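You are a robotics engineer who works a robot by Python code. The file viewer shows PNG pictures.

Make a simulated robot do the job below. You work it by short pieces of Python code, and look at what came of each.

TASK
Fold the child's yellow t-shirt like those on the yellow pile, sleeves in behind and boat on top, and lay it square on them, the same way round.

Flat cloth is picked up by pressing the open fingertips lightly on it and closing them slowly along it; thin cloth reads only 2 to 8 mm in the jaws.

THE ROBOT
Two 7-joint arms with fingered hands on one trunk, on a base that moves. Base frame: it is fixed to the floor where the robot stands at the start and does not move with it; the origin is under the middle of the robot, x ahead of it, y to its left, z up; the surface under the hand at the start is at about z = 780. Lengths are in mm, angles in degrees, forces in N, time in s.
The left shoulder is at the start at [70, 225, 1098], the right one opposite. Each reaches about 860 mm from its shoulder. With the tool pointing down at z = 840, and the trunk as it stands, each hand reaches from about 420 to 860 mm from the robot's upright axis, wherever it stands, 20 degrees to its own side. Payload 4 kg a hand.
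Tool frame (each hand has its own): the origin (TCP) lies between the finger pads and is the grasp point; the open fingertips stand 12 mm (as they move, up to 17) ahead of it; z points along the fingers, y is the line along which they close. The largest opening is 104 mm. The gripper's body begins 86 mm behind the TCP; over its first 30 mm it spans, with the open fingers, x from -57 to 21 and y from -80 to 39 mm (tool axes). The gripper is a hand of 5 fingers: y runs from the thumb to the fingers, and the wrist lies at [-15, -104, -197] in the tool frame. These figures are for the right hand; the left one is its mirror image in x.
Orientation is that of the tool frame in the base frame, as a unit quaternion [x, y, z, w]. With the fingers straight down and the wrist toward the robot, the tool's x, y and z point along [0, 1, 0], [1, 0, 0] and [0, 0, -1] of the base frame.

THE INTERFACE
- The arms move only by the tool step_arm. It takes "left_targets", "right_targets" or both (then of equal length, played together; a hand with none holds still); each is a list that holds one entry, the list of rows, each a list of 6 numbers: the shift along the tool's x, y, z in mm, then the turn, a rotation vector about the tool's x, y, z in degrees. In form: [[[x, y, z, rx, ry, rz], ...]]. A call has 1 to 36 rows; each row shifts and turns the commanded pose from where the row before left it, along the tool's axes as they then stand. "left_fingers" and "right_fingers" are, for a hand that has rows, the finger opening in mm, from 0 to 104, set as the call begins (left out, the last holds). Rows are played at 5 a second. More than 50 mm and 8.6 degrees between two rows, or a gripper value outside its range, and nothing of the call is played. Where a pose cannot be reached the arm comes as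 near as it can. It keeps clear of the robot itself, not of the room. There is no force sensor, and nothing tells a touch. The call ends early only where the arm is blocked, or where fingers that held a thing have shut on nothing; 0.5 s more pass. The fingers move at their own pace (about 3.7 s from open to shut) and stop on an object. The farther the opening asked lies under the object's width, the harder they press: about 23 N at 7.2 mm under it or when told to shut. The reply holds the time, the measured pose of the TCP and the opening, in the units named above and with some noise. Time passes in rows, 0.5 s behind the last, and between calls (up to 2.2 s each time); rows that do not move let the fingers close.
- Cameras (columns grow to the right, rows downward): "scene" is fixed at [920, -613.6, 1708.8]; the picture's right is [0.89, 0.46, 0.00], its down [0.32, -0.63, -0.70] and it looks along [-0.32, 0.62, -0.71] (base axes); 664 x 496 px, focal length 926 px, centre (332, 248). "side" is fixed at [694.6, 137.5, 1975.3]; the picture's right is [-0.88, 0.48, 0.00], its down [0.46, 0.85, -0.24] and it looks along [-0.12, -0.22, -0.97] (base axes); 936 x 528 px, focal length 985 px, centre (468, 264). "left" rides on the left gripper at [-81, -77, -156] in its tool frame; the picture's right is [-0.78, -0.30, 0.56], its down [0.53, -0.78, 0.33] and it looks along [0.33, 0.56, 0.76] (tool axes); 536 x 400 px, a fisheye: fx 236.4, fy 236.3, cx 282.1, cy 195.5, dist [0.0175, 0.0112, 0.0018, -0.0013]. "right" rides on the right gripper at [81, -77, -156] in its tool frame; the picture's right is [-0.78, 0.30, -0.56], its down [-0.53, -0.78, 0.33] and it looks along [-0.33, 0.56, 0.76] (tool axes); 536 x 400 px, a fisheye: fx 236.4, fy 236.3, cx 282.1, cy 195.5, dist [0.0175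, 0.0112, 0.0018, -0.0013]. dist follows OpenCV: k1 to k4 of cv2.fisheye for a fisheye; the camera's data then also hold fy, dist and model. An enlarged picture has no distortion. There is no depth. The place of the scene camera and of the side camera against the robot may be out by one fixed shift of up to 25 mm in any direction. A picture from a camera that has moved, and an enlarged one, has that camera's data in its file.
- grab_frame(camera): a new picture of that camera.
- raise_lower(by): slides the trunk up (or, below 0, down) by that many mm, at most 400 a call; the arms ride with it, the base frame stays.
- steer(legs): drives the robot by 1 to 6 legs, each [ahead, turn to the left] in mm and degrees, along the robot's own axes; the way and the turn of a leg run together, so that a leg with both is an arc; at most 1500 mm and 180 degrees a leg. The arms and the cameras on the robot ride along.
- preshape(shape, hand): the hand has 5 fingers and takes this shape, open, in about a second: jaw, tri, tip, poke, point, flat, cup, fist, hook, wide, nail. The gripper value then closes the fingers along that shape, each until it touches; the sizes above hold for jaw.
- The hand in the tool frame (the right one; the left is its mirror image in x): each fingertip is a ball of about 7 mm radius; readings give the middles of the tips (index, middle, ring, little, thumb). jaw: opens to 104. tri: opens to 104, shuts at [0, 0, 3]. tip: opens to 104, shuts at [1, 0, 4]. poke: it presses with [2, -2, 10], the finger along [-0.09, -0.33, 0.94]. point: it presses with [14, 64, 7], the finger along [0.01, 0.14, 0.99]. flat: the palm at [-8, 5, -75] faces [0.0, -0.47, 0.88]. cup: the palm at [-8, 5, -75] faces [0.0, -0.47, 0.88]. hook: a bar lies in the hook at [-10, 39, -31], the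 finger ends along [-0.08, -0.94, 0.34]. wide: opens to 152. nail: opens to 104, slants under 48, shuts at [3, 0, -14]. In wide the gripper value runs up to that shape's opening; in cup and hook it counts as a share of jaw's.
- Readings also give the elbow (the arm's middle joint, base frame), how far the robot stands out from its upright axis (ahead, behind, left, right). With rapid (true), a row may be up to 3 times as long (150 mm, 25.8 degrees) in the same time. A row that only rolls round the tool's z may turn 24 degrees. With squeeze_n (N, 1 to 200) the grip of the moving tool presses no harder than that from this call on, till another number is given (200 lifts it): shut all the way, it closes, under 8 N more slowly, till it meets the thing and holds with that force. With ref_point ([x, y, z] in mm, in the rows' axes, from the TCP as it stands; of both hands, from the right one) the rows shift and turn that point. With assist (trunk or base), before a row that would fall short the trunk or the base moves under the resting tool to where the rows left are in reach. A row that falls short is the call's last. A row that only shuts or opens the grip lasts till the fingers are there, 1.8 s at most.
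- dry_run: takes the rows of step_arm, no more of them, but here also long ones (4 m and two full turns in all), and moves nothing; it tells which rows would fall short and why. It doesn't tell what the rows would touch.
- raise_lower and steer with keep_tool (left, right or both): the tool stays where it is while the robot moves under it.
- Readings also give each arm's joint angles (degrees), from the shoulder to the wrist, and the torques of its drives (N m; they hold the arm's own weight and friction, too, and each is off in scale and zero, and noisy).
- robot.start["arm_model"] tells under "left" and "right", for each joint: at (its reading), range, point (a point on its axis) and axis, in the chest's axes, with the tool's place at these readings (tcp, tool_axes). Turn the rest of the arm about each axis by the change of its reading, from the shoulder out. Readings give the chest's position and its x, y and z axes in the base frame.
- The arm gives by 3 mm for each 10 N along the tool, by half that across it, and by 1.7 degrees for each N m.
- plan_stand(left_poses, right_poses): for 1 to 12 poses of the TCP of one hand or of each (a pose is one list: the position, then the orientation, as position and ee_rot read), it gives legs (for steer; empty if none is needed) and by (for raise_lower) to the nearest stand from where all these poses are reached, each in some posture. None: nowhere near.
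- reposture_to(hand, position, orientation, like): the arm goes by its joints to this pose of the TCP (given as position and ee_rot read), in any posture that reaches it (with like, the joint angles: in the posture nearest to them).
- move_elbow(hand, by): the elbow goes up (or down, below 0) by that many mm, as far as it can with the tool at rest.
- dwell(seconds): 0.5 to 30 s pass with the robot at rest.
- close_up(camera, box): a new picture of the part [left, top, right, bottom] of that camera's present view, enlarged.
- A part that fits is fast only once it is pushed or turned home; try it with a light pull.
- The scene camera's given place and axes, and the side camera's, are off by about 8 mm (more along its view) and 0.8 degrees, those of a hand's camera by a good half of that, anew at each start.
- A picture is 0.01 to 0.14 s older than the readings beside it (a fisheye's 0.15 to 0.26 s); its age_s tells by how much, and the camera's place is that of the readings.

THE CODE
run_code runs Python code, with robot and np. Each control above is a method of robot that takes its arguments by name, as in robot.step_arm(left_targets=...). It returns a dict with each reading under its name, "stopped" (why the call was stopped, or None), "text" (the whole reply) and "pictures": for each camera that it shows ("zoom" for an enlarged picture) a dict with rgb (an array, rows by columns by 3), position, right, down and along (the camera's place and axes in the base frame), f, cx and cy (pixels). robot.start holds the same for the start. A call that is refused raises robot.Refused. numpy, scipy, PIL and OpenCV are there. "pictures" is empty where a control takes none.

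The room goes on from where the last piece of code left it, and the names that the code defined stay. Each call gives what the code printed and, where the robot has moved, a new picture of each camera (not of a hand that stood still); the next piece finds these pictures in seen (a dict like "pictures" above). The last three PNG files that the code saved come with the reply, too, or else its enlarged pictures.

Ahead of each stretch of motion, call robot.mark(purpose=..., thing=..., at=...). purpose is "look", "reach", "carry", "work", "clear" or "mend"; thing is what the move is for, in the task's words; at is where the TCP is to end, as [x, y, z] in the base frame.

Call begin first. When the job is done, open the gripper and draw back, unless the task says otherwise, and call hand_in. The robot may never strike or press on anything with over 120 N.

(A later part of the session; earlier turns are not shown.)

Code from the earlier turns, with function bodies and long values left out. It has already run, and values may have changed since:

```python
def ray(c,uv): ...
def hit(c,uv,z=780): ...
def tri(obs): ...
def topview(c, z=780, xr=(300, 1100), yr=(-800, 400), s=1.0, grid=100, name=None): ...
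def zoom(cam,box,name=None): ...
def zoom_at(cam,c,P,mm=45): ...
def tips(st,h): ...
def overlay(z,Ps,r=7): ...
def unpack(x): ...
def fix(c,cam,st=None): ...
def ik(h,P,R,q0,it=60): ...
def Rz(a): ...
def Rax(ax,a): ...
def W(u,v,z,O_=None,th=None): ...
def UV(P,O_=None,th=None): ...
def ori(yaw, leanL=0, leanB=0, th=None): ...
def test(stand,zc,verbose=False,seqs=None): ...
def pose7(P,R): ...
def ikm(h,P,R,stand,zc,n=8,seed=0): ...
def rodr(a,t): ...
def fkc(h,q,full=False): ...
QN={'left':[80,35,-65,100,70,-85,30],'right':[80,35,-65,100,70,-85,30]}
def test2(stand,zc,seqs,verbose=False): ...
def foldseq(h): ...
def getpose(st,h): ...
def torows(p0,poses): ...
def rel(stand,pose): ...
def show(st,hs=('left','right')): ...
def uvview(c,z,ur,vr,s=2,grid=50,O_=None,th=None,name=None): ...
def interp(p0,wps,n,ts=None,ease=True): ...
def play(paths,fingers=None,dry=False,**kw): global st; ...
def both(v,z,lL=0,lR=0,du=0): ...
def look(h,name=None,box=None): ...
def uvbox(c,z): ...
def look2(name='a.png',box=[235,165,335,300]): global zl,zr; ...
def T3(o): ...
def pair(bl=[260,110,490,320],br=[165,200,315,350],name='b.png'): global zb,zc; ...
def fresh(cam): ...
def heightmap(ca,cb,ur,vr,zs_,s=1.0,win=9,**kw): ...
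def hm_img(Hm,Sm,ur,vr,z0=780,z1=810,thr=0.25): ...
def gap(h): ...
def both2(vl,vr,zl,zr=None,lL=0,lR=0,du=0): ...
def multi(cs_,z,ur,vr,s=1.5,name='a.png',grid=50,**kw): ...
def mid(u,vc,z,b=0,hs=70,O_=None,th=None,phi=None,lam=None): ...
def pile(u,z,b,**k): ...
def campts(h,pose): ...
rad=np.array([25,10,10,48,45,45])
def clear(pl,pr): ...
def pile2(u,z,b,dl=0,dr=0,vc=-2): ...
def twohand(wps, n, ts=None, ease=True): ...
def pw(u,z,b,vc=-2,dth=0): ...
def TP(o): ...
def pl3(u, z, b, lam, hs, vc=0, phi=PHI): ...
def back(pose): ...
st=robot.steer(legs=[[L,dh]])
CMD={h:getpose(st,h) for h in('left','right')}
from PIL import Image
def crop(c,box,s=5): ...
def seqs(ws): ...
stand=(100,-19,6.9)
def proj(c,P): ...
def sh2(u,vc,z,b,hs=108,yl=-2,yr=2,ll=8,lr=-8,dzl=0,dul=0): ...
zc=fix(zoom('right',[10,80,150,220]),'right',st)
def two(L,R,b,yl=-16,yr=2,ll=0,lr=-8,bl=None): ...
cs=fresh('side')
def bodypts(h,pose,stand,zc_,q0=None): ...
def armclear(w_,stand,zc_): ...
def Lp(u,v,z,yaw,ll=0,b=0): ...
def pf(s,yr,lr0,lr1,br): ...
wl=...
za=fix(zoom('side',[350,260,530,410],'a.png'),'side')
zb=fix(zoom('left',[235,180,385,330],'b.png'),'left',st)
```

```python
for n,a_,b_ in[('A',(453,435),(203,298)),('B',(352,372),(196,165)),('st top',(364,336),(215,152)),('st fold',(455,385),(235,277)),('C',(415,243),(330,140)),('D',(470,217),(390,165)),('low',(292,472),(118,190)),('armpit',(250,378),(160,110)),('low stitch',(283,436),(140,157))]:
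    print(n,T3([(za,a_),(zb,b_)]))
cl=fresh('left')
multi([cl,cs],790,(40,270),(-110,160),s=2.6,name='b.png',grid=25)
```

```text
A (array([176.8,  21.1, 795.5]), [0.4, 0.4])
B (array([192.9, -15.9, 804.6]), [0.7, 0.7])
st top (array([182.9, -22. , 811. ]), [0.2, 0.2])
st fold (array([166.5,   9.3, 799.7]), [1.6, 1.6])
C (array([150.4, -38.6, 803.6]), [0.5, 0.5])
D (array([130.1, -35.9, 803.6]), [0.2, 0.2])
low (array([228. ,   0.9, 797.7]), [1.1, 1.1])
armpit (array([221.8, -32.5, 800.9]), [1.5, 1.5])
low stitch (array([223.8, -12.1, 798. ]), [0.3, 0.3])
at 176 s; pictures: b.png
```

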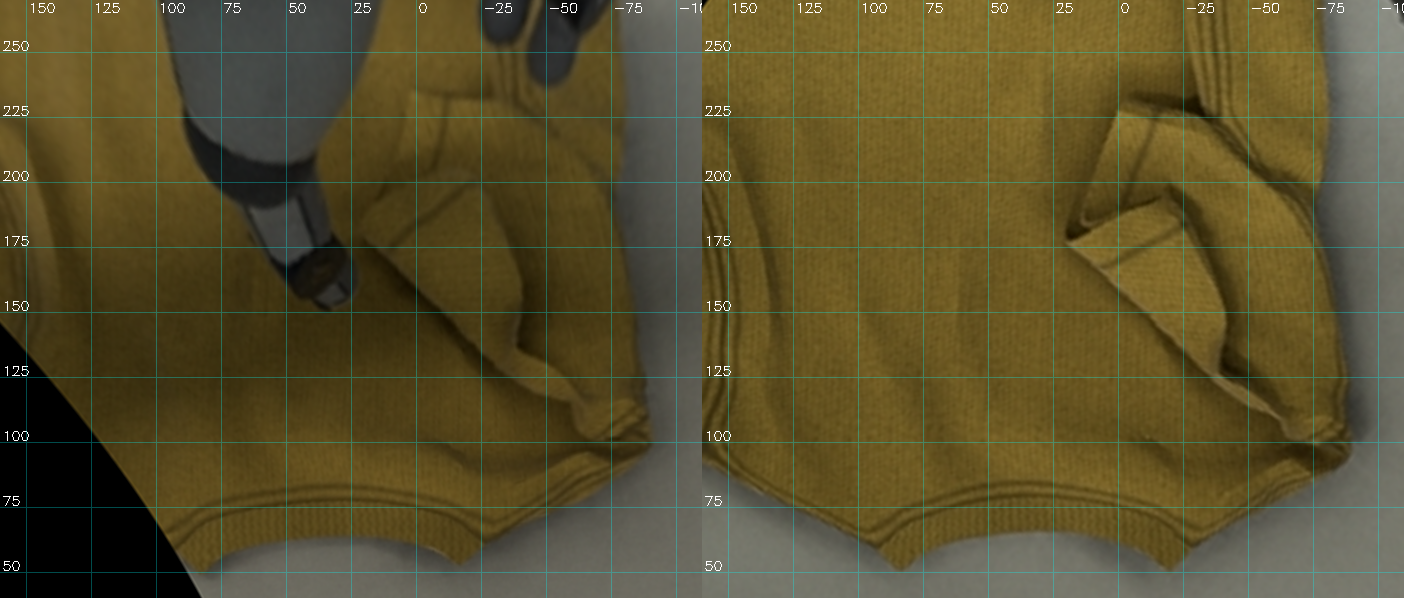

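```python
g=Lp(164,-4,806,-43,0,0)
robot.mark(purpose='mend',thing="right sleeve of the t-shirt",at=[float(x) for x in g[0]])
play({'left':interp(CMD['left'],[Lp(164,-4,826,-43,0,0),g],6)})
zb=fix(zoom('left',[225,170,355,300],'a.png'),'left',st)
play({'left':[CMD['left']]*13},0)
print(gap('left'))
zb=fix(zoom('left',[225,170,355,300],'b.png'),'left',st)
```

```text
t 178.1 stopped None chest [100.3, -19.2, 1094.5]
left uvz [163.5  -5.6 806. ] err [-0.5 -1.6  0. ] rot [-0.3 -0.   0.3] w 66.4 elbow [436.0, 312.0, 982.0] 
   tips z [795.4 795.3 799.2 811.1 795.3] tq [21.39, -0.46, 6.66, 1.44, -0.58, 0.55, -0.01]
["left joints allow a turn about the tool's z of: [110.0, -120.0]"]
t 183.4 stopped None chest [100.2, -19.2, 1094.4]
left uvz [163.6  -5.4 806.2] err [-0.4 -1.4  0.2] rot [-0.3 -0.   0.3] w 0.0 elbow [436.0, 312.0, 982.0] 
   tips z [794.5 795.5 799.4 810.9 795.4] tq [21.83, -0.74, 6.6, 1.62, -0.53, 0.5, -0.01]
["left joints allow a turn about the tool's z of: [110.0, -120.0]"]
[13.2 14. ]
at 183 s; pictures: scene, left, side, a.png, b.png
```

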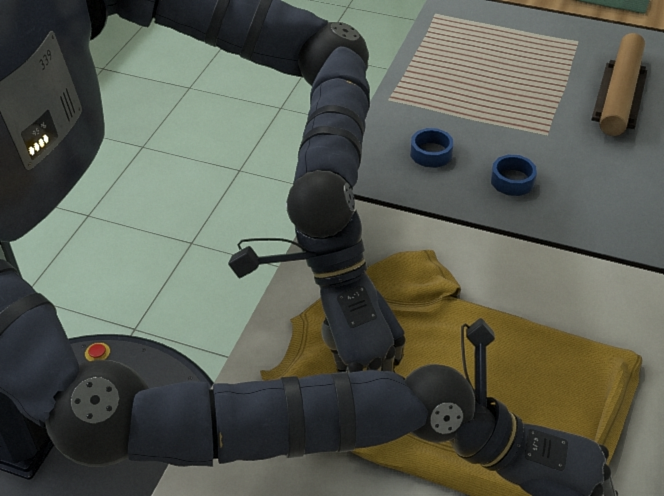

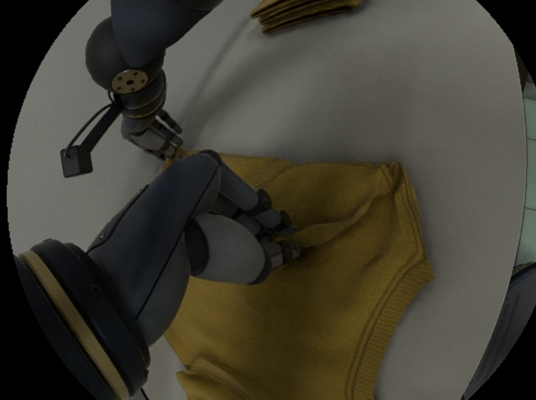

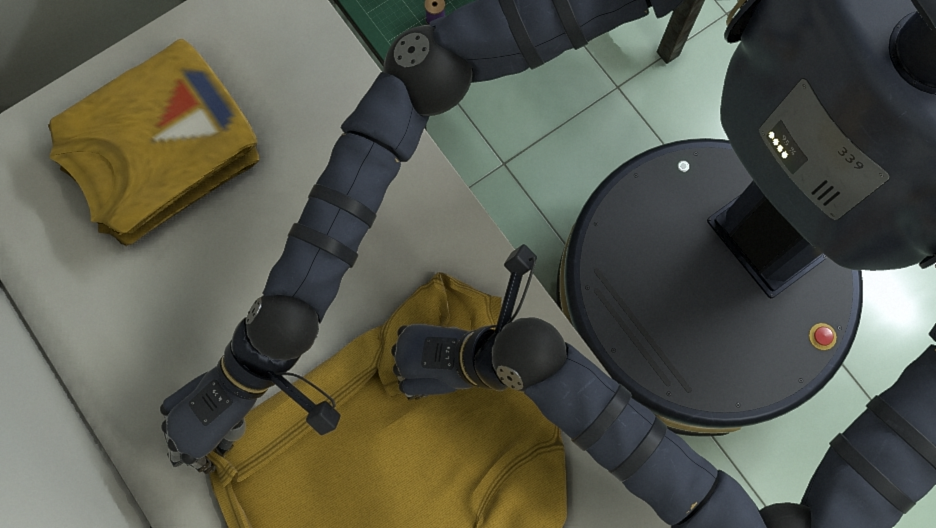

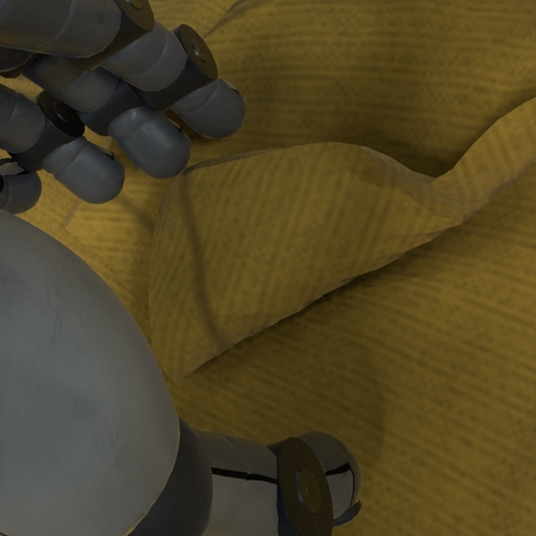

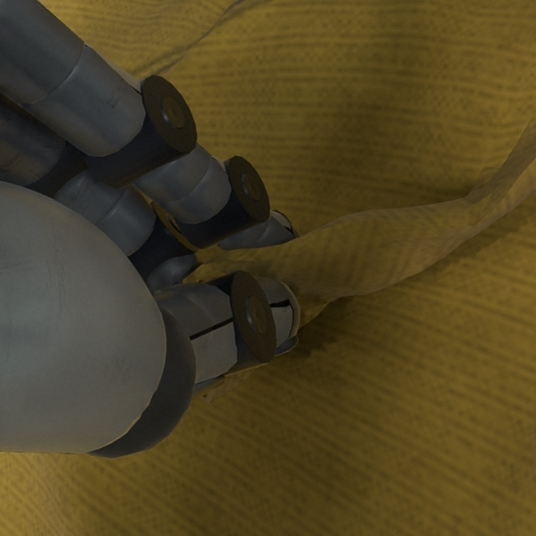

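```python
robot.mark(purpose='work',thing="right sleeve of the t-shirt",at=[float(x) for x in W(176,80,806)])
play({'left':interp(CMD['left'],[Lp(163,4,826,-42,2,2),Lp(167,32,836,-37,5,7),Lp(172,58,826,-32,8,12)],8)})
print(gap('left'))
cl=fresh('left'); za=fix(zoom('side',[310,250,570,450]),'side')
multi([cl,za],790,(40,330),(-110,160),s=2.6,name='b.png',grid=25)
```

```text
t 185.4 stopped None chest [100.4, -19.1, 1096.1]
left uvz [171.3  56.8 825.8] err [-0.7 -1.2 -0.2] rot [-0.1  0.1 -0.1] w 0.0 elbow [392.0, 382.0, 961.0] 
   tips z [815.2 814.9 818.7 830.1 814.2] tq [19.88, 0.29, 6.51, 1.85, -0.97, 0.42, 0.0]
["left joints allow a turn about the tool's z of: [200.0, -130.0]"]
[12.4 14.6]
at 186 s; pictures: scene, left, side, b.png
```

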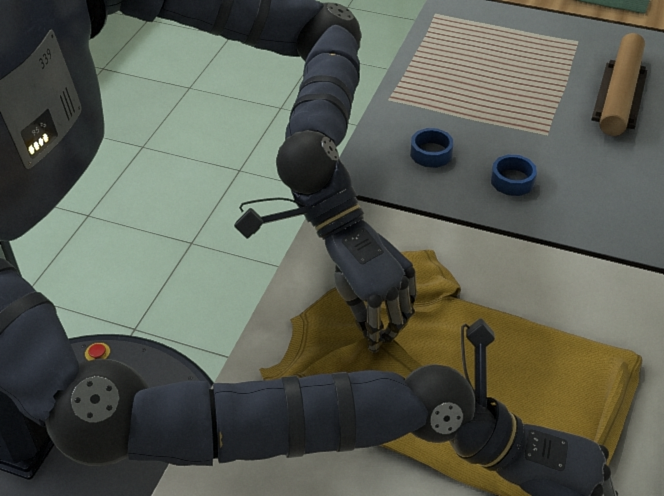

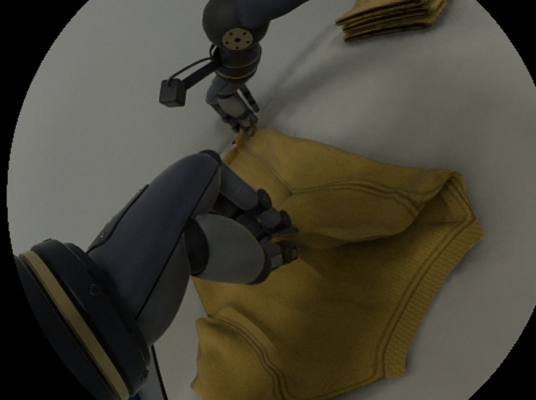

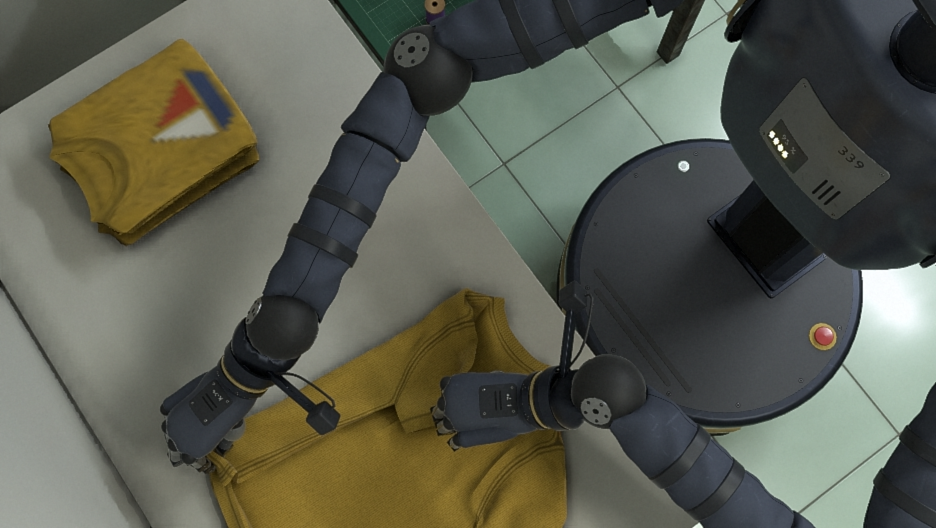

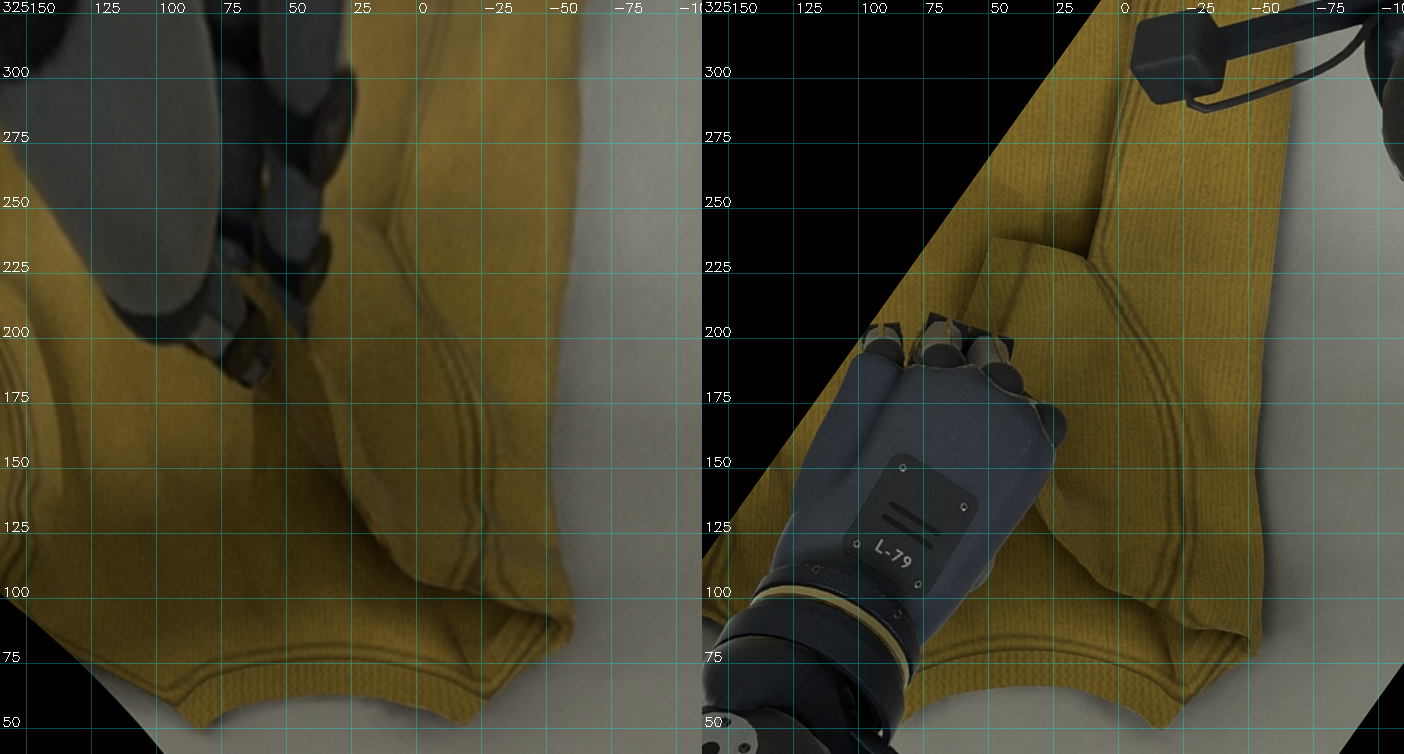

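```python
play({'left':interp(CMD['left'],[Lp(172,62,808,-30,10,18)],3)})
def Rp(u,v,z,yaw,lr=0,b=0): return (W(u,v,z),ori(yaw,lr,b))
wl=[Lp(168,65,812,-30,10,18),Lp(158,74,838,-32,10,16),Lp(165,140,872,-65,6,6),Lp(195,232,865,-105,0,0)]
wr=[Rp(436,-57,812,2,-7,18),Rp(428,-57,840,4,-7,16),Rp(405,-15,872,22,-7,12),Rp(385,50,875,42,-7,8)]
print([armclear({'left':a,'right':b},stand,1095) for a,b in zip(wl,wr)])
pp={'left':[CMD['left']]*3+interp(CMD['left'],wl,20,ts=[0,1.5,4.5,12,20]),'right':[CMD['right']]*3+interp(CMD['right'],wr,20,ts=[0,1.5,4.5,12,20])}
r=play(pp,dry=True)
def pf2(s,y0,y1):
    a=np.pi*s
    return {'left':Lp(195,118+120*np.cos(a),793+115*np.sin(a),-110+45*s,0-15*s,0),'right':Lp(472,103+58*np.cos(a),793+55*np.sin(a),y0+(y1-y0)*s,-30*s,0)}
for ub in(-280,-260,-240,-220):
  for zc_ in(1040,1095):
    P=W(ub,87,0); sd=(P[0],P[1],7)
    print(ub,zc_,[np.array([armclear(pf2(s,*y),sd,zc_) for s in(0,0.5,1)]).min(0) for y in((45,70),(60,80))])
```

```text
t 188.8 stopped None chest [100.3, -19.1, 1096.1]
left uvz [171.5  60.3 808.3] err [-0.5 -1.7  0.3] rot [-0. -0. -0.] w 0.0 elbow [372.0, 388.0, 937.0] 
   tips z [798.1 797.7 801.5 813.  796.1] tq [18.66, 0.32, 6.13, 2.15, -1.06, 0.46, 0.01]
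["left joints allow a turn about the tool's z of: [40.0, -80.0]"]
[(104, 31, 42, 347), (114, 27, 44, 340), (107, 38, 43, 392), (140, 29, 36, 426)]
every row is in reach
left fingertips at the last pose, as now bent (base frame): [[635.0, 190.0, 860.0], [654.0, 192.0, 862.0], [669.0, 190.0, 866.0], [684.0, 186.0, 878.0], [643.0, 201.0, 862.0]]
right fingertips at the last pose, as now bent (base frame): [[852.0, 44.0, 871.0], [865.0, 32.0, 870.0], [874.0, 18.0, 874.0], [886.0, 8.0, 887.0], [846.0, 29.0, 869.0]]
-280 1040 [array([ 55,  33, -36, 346]), array([ 59,  33, -57, 346])]
-280 1095 [array([ 60,  33, -50, 346]), array([ 64,  33, -70, 346])]
-260 1040 [array([ 58,  33, -16, 327]), array([ 47,  33, -32, 327])]
-260 1095 [array([ 64,  33, -29, 327]), array([ 53,  33, -46, 327])]
-240 1040 [array([ 67,  34,  20, 307]), array([ 47,  34, -26, 307])]
-240 1095 [array([ 57,  33,  -6, 307]), array([ 56,  33, -25, 307])]
-220 1040 [array([ 84,  30,  24, 288]), array([ 72,  30,  21, 288])]
-220 1095 [array([ 80,  28,  23, 288]), array([ 62,  28,  -5, 288])]
at 189 s; pictures: scene, left, side
```

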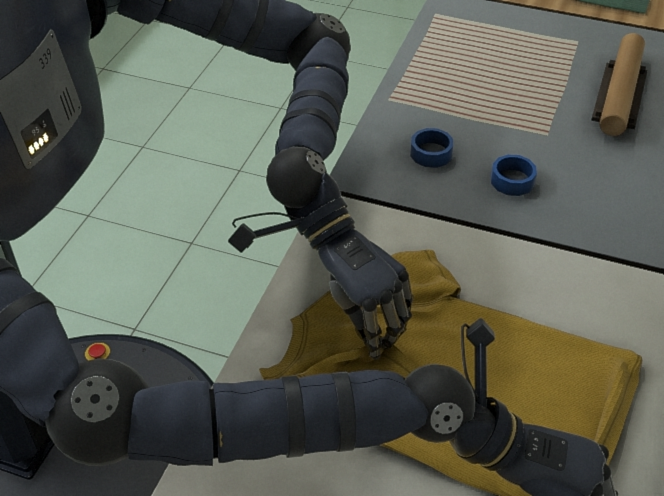

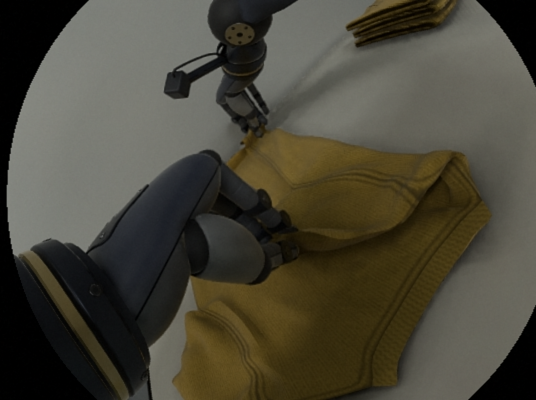

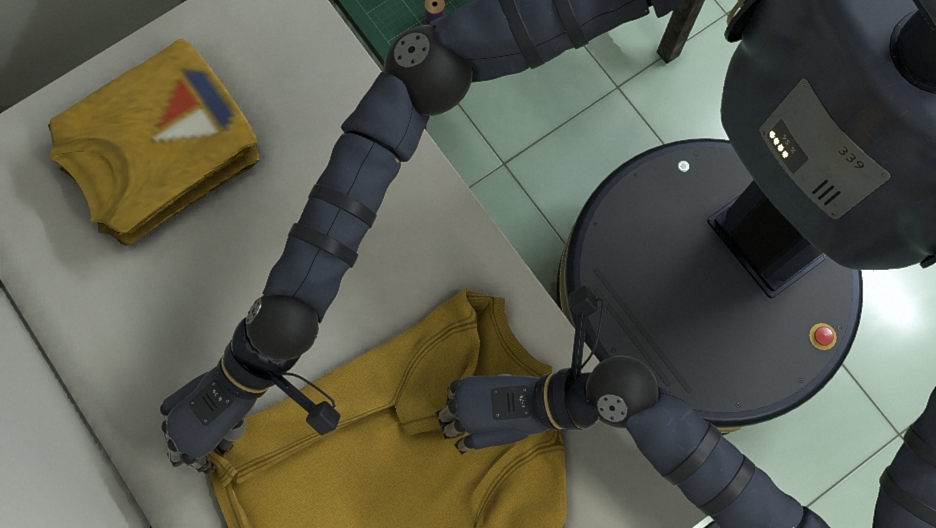

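```python
robot.mark(purpose='reach',thing="left sleeve and hem corner of the t-shirt",at=[float(x) for x in wl[-1][0]])
play(pp,48)
cs=fresh('side'); cc=fresh('scene'); cl=fresh('left'); cr=fresh('right')
multi([cs,cc],788,(20,520),(-120,300),s=1.7,name='a.png',grid=50)
multi([cl,cr],788,(20,520),(-120,300),s=1.7,name='b.png',grid=50)
```

```text
t 194.8 stopped None chest [100.2, -19.1, 1095.3]
left uvz [194.  230.7 865.3] err [-1.  -1.3  0.3] rot [-0.1  0.1  0. ] w 48.3 elbow [389.0, 426.0, 1046.0] 
   tips z [854.5 855.4 857.6 870.6 855. ] tq [23.99, 0.57, 6.31, 0.82, 0.93, 0.27, 0.03]
right uvz [385.2  50.  875.5] err [0.2 0.  0.5] rot [-0.3 -0.1  0.2] w 49.1 elbow [521.0, -260.0, 1031.0] 
   tips z [870.5 870.5 874.4 886.9 859.9] tq [18.91, 0.75, 7.32, 2.41, 0.14, 1.21, 0.3]
["left joints allow a turn about the tool's z of: [110.0, -230.0]", "right joints allow a turn about the tool's z of: [100.0, -20.0]"]
at 195 s; pictures: scene, right, left, side, a.png, b.png
```

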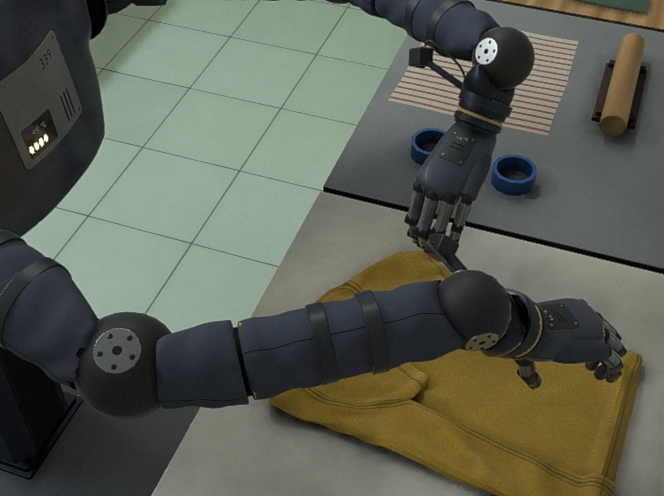

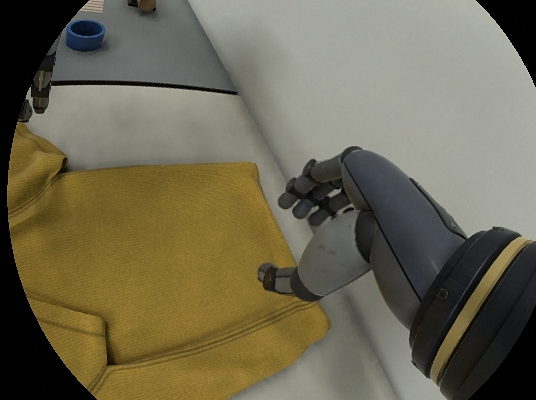

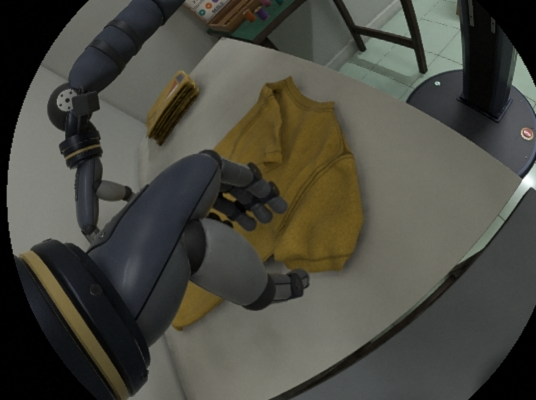

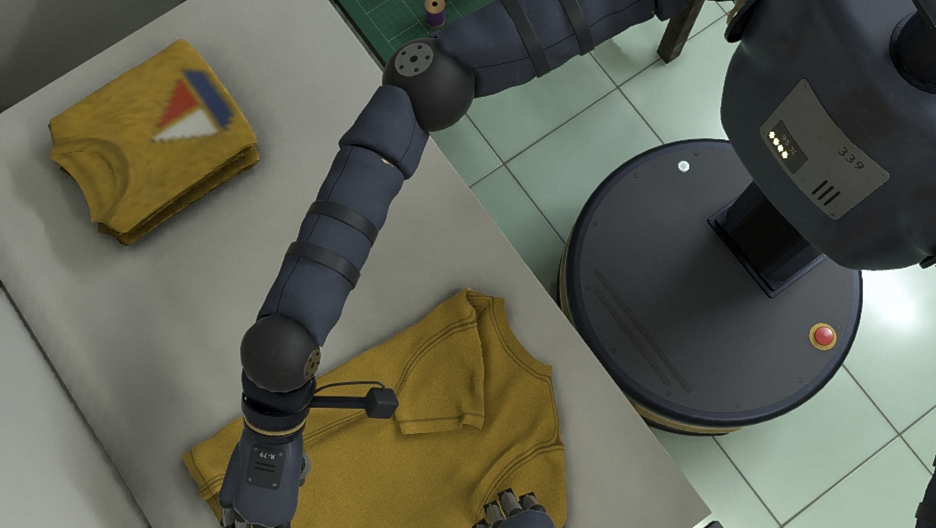

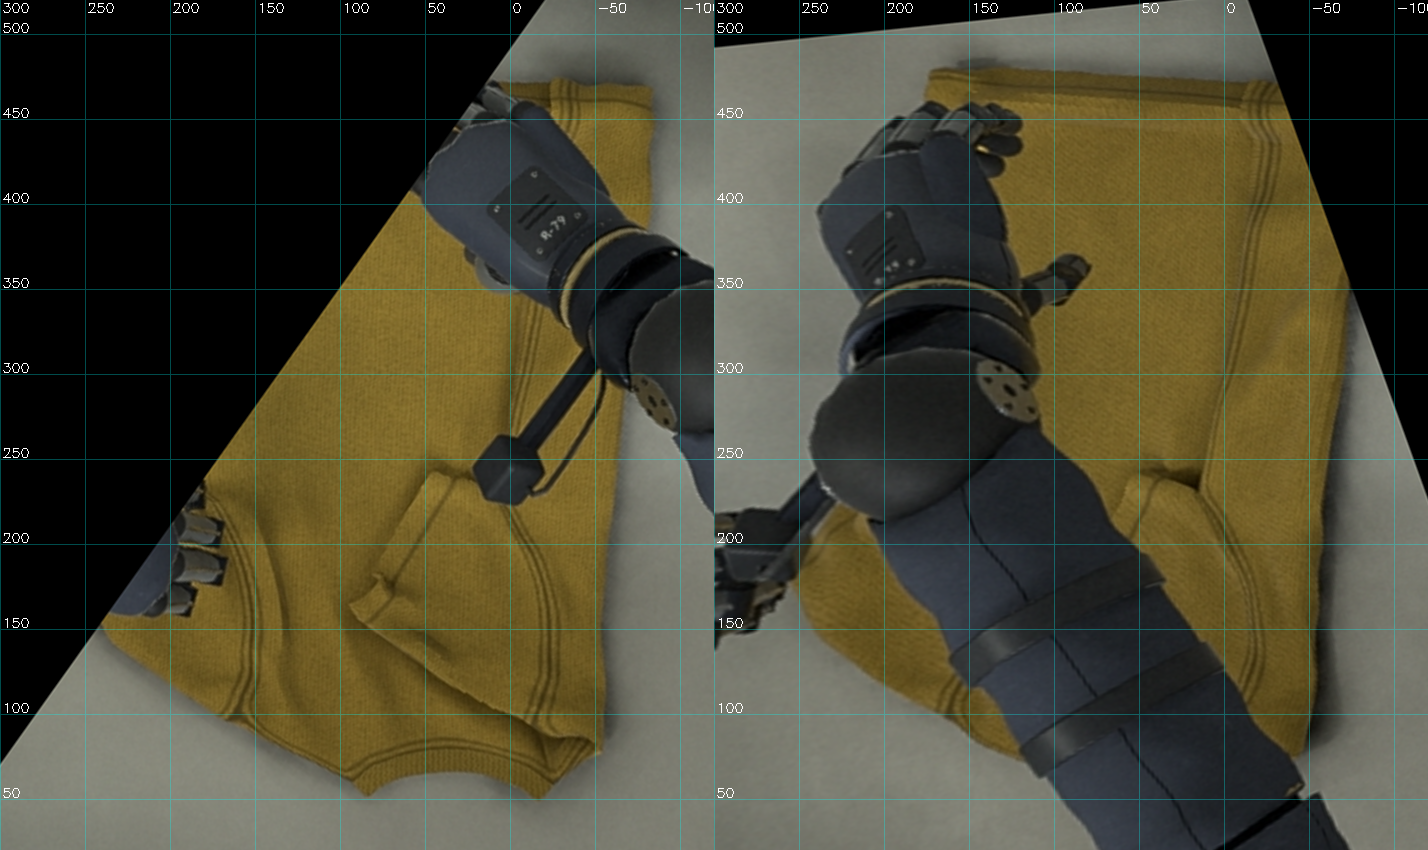

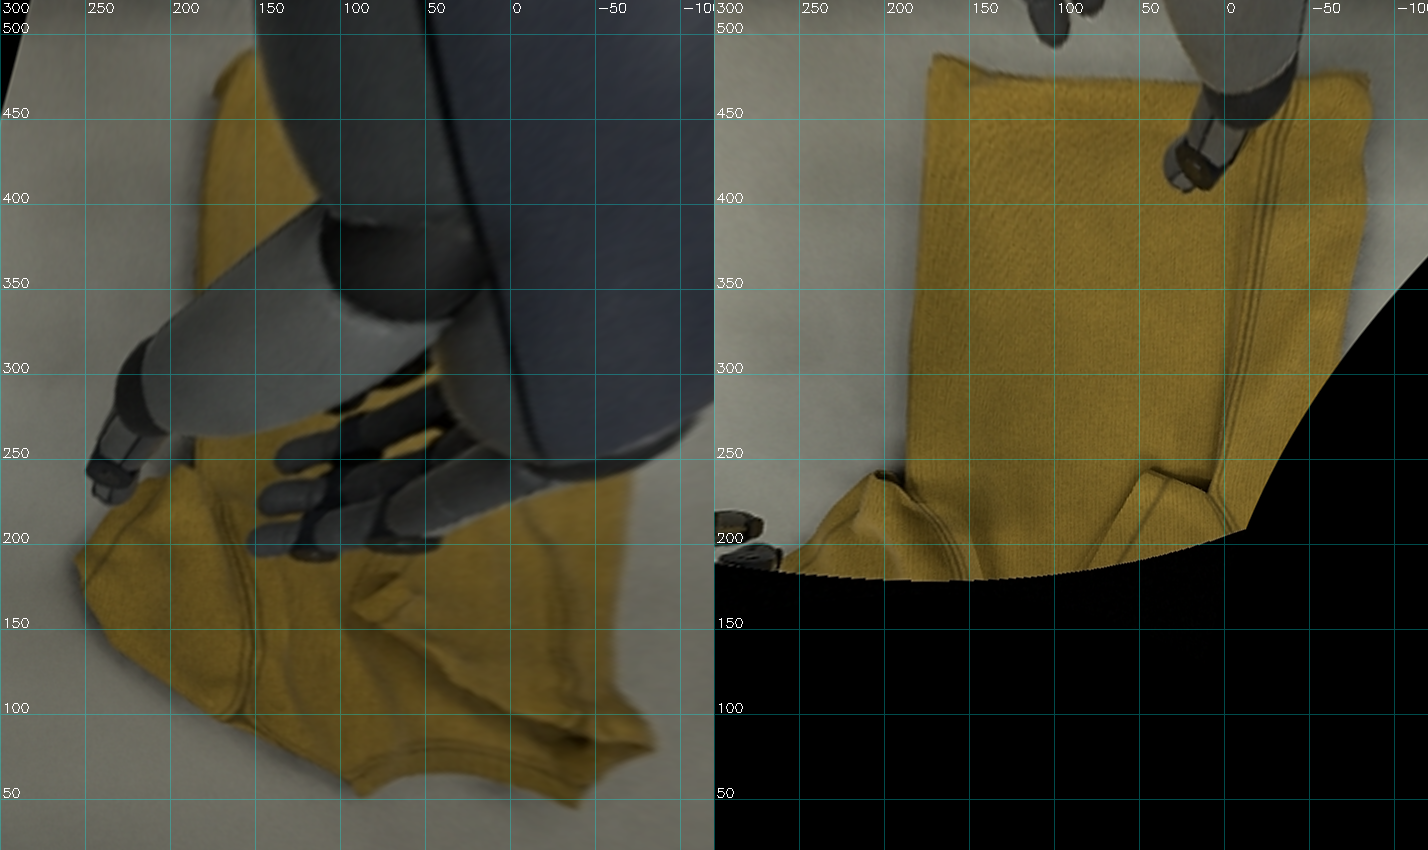

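```python
P=W(-214,87,0); sd=(P[0],P[1],6.9)
print(armclear({h:CMD[h] for h in CMD},sd,1095))
robot.mark(purpose='reach',thing="left sleeve and hem corner of the t-shirt",at=[float(x) for x in W(460,155,793)])
st=robot.steer(legs=[[155,0]],keep_tool='both')
print(st['text'][:600]); show(st)
CMD={h:getpose(st,h) for h in('left','right')}
```

```text
(140, 30, 45, 398)
t: 198.4
left_position: [642.0, 193.2, 864.7]
left_ee_rot: [0.998, -0.069, 0.002, 0.0]
left_width: 48.3
left_shape: jaw
left_fingertips: [[-5.9, 30.7, 3.8], [10.6, 30.6, 3.0], [26.6, 30.4, 0.8], [42.2, 33.4, -12.1], [0.4, -32.0, 3.2]]
left_joint angles: [74.1, 56.2, -76.7, 114.1, 110.6, -69.4, -52.9]
left_joint torques: [15.94, 1.88, 6.35, 0.4, 0.97, 0.35, -0.04]
left_elbow: [454.0, 517.0, 1046.0]
right_position: [852.7, 36.0, 874.3]
right_ee_rot: [0.344, 0.934, 0.086, 0.033]
right_width: 49.1
right_shape: jaw
right_fingertips: [[6.1, 30.7, 3.8], [-10.5, 30.5, 3.9], [-27.8, 31.2, 0.1], [-42.6,
t 198.4 stopped None base [255.0, 0.5, 7.0] chest [254.0, 0.1, 1095.8]
left [642.0, 193.2, 864.7] uv [194.9 231.2 864.7] w 48.3 q [74.1, 56.2, -76.7, 114.1, 110.6, -69.4, -52.9] elbow [454.0, 517.0, 1046.0]
right [852.7, 36.0, 874.3] uv [384.9  49.5 874.3] w 49.1 q [71.4, 35.5, -73.3, 99.1, 59.3, -52.8, 22.4] elbow [637.0, -356.0, 1012.0]
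at 198 s; pictures: scene, side
```

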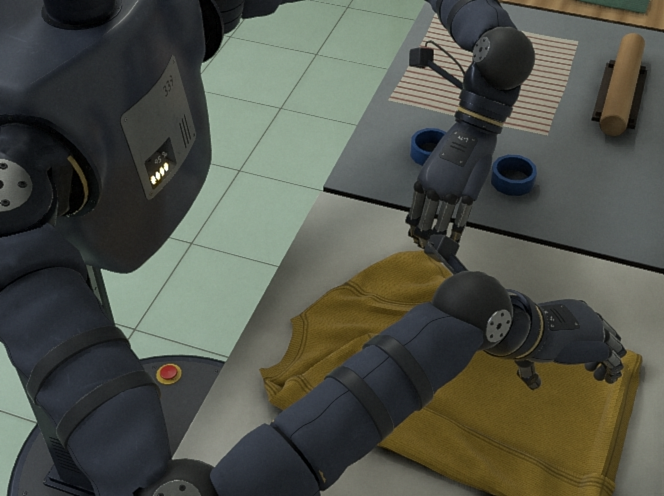

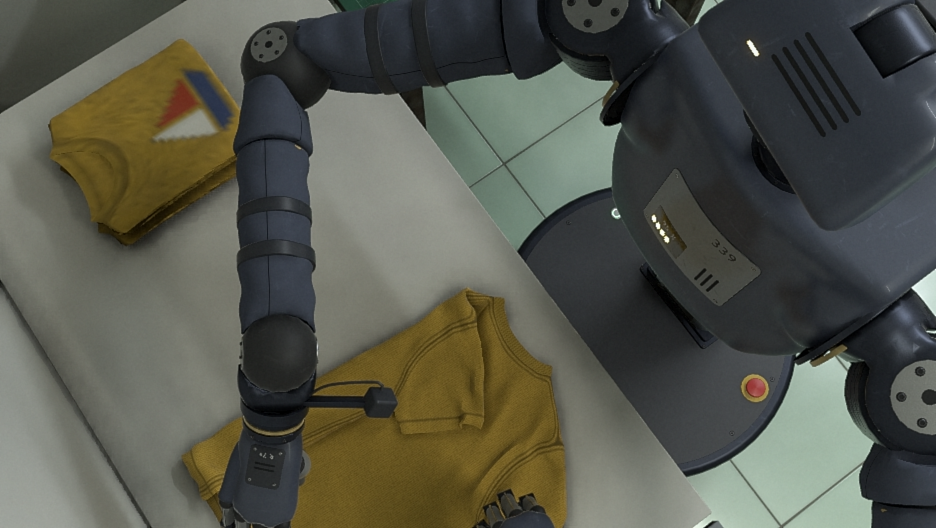

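```python
stand=(254,0.1,7.0)
wl=[Lp(200,219,828,-115,0,0)]; wr=[Rp(435,120,858,55,-3,3),Rp(455,160,828,62,0,0)]
print(armclear({'left':wl[-1],'right':wr[-1]},stand,1095),armclear({'left':Lp(200,219,792,-115),'right':Rp(455,160,792,62)},stand,1095))
play({'left':interp(CMD['left'],wl,9),'right':interp(CMD['right'],wr,9)})
pair([235,170,385,320],[180,160,330,310],'b.png')
cl=fresh('left'); cr=fresh('right'); zs=fix(zoom('scene',[560,310,664,410],'c.png'),'scene')
uvview(zb,787,(110,280),(130,300),4,25,name='/tmp/_a.bmp'); uvview(zc,787,(350,520),(50,220),4,25,name='/tmp/_b.bmp')
Image.fromarray(np.hstack([np.array(Image.open('/tmp/_a.bmp')),np.array(Image.open('/tmp/_b.bmp'))])).save('a.png')
for h in('left','right'): print(h,[UV(t).round() for t in tips(st,h)])
```

```text
(113, 36, 25, 395) (113, 38, 24, 388)
t 200.6 stopped None chest [253.4, 0.4, 1095.8]
left uvz [199.4 219.1 828.5] err [-0.6  0.1  0.5] rot [-0.1 -0.1 -0.2] w 48.3 elbow [477.0, 499.1, 1026.0] 
   tips z [817.8 818.6 820.7 833.6 818.2] tq [17.18, 1.54, 6.27, 0.83, 0.98, 0.37, -0.02]
right uvz [454.2 160.2 828. ] err [-0.8  0.2  0. ] rot [ 0.1 -0.  -0.2] w 49.1 elbow [670.0, -173.0, 1021.0] 
   tips z [817.1 817.  820.8 832.9 818.7] tq [18.55, -1.1, 7.02, 1.71, 0.15, 1.04, 0.26]
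["left joints allow a turn about the tool's z of: [140.0, -190.0]", "right joints allow a turn about the tool's z of: [100.0, -20.0]"]
left [array([181., 194., 825.]), array([196., 187., 826.]), array([211., 180., 828.]), array([224., 171., 841.]), array([213., 248., 825.])]
right [array([463., 190., 824.]), array([478., 182., 824.]), array([493., 175., 828.]), array([508., 171., 840.]), array([439., 131., 826.])]
at 201 s; pictures: scene, right, left, side, b.png, c.png, a.png
```

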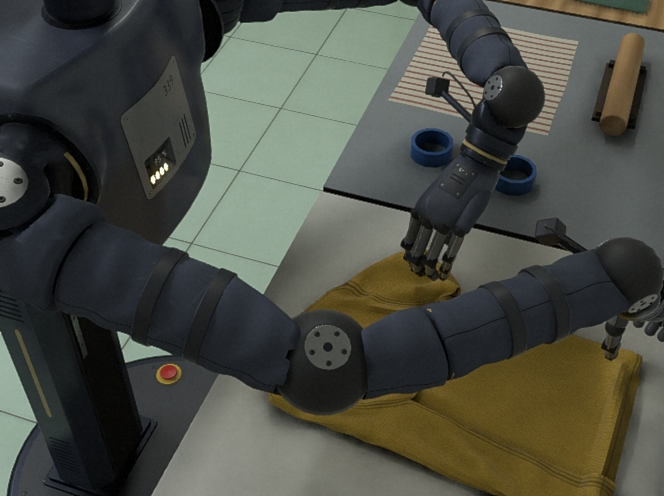

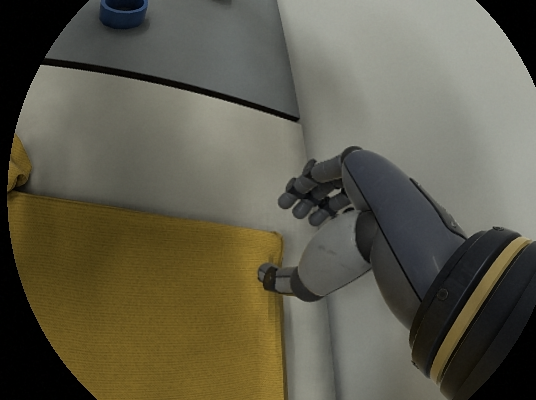

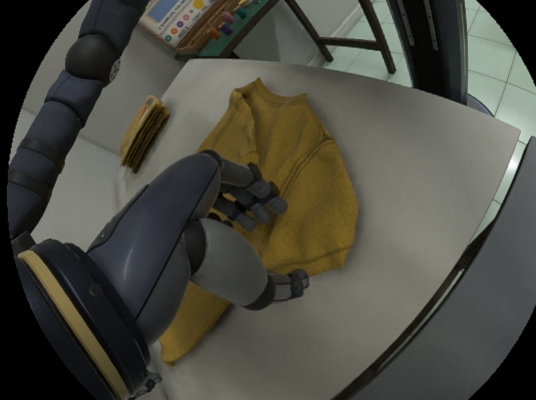

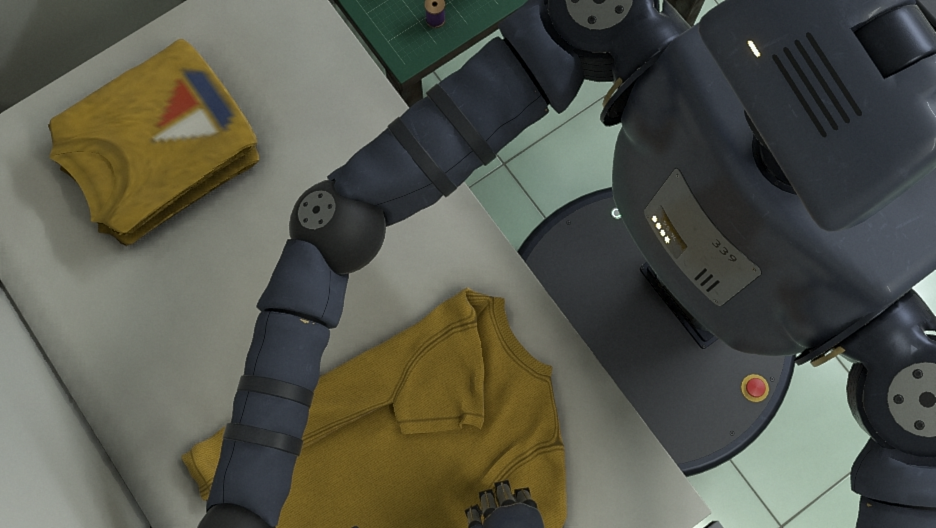

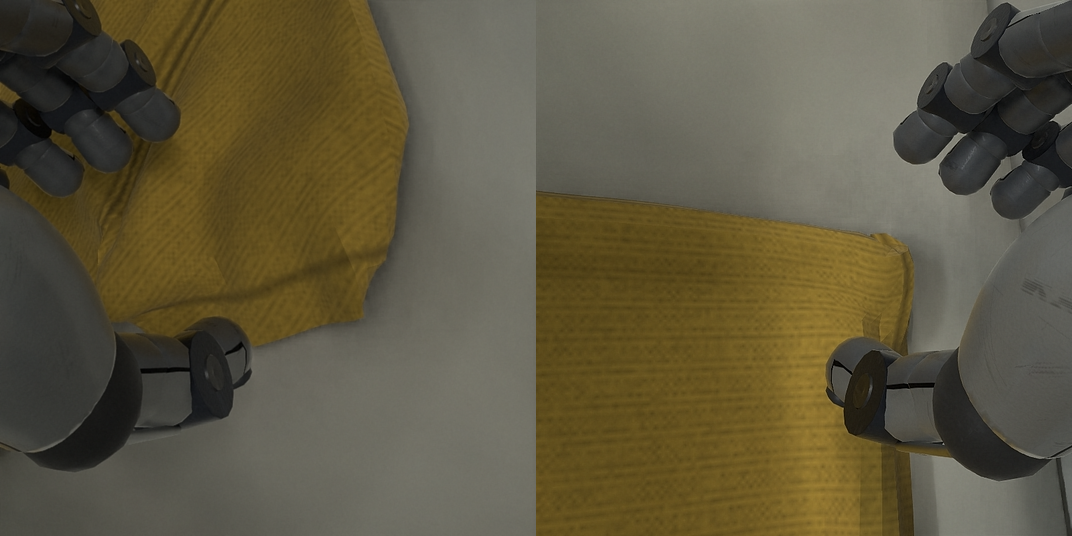

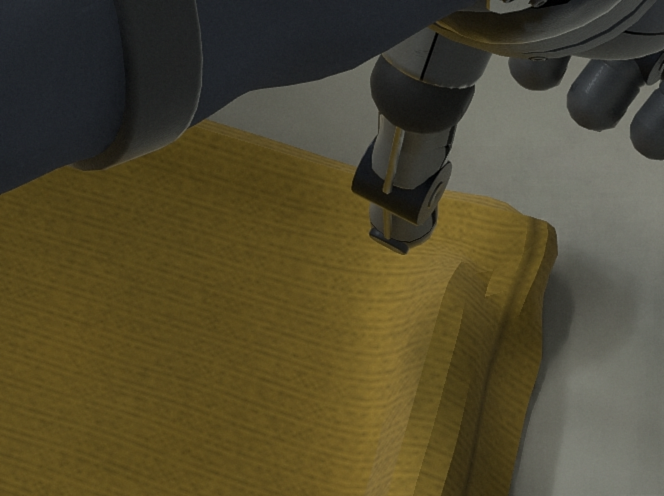

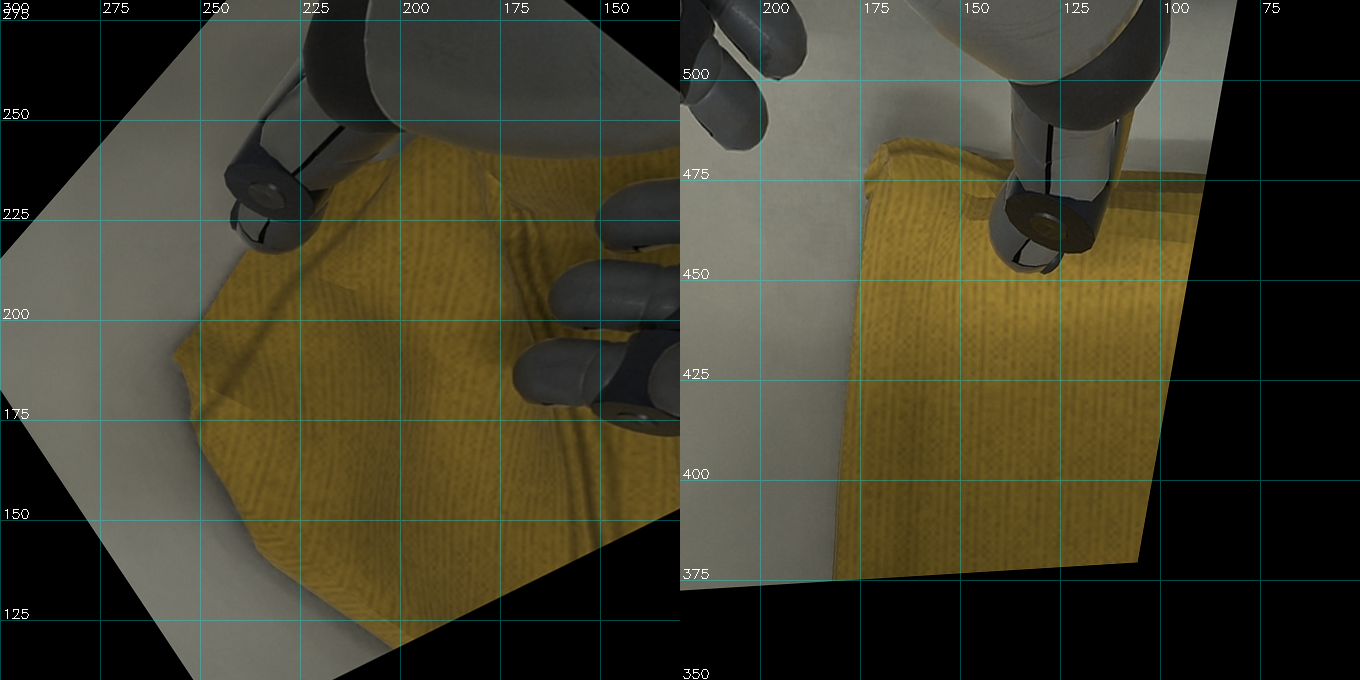

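```python
gl0=Lp(201,232,792.6,-122); gl1=Lp(192.6,218.4,792.6,-122)
gr0=Rp(440,170,792.8,70); gr1=Rp(432.6,149.5,792.8,70)
print(armclear({'left':gl0,'right':gr0},stand,1095))
robot.mark(purpose='reach',thing="left sleeve and hem corner of the t-shirt",at=[float(x) for x in gl1[0]])
play({'left':interp(CMD['left'],[Lp(201,231,810,-121),gl0],6),'right':interp(CMD['right'],[Rp(442,169,812,69),gr0],6)})
play({'left':interp(gl0,[gl1],8,ease=False)+[gl1]*2,'right':interp(gr0,[gr1],8,ease=False)+[gr1]*2},0)
print(gap('left'),gap('right'))
pair([225,170,365,310],[200,170,340,310],'b.png')
```

```text
(117, 35, 23, 385)
t 202.3 stopped None chest [252.8, -0.0, 1095.9]
left uvz [200.6 232.  793.8] err [-0.4 -0.   1.2] rot [-0.4 -0.  -0.3] w 48.3 elbow [477.0, 494.0, 1011.0] 
   tips z [783.2 784.  786.2 799.1 783.4] tq [16.26, 2.18, 5.74, 0.7, 0.73, 0.23, -0.04]
right uvz [439.2 170.  793.6] err [-0.8  0.   0.8] rot [ 0.1 -0.1 -0. ] w 49.4 elbow [663.0, -161.0, 1002.0] 
   tips z [782.7 782.7 786.5 798.6 784.3] tq [17.28, -0.79, 5.65, 2.09, 0.29, 0.84, 0.3]
["left joints allow a turn about the tool's z of: [130.0, -200.0]", "right joints allow a turn about the tool's z of: [110.0, -20.0]"]
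t 204.8 stopped None chest [252.5, -0.2, 1096.6]
left uvz [191.  217.6 795. ] err [-1.6 -0.8  2.4] rot [-0.4 -0.  -0.4] w 0.0 elbow [481.0, 491.0, 1009.0] 
   tips z [782.9 782.6 786.3 800.3 782.6] tq [15.85, 2.48, 4.81, 0.71, 0.09, 0.05, -0.03]
right uvz [431. 150. 795.] err [-1.6  0.5  2.2] rot [ 0.1 -0.1 -0. ] w 0.0 elbow [666.0, -189.9, 1000.0] 
   tips z [783.3 782.7 787.3 800.1 783.9] tq [16.11, -0.2, 6.02, 1.12, 0.14, 0.48, 0.18]
["left joints allow a turn about the tool's z of: [140.0, -200.0]", "right joints allow a turn about the tool's z of: [120.0, -20.0]"]
[16.1 16.7] [16.4 17.6]
at 205 s; pictures: scene, right, left, side, b.png
```

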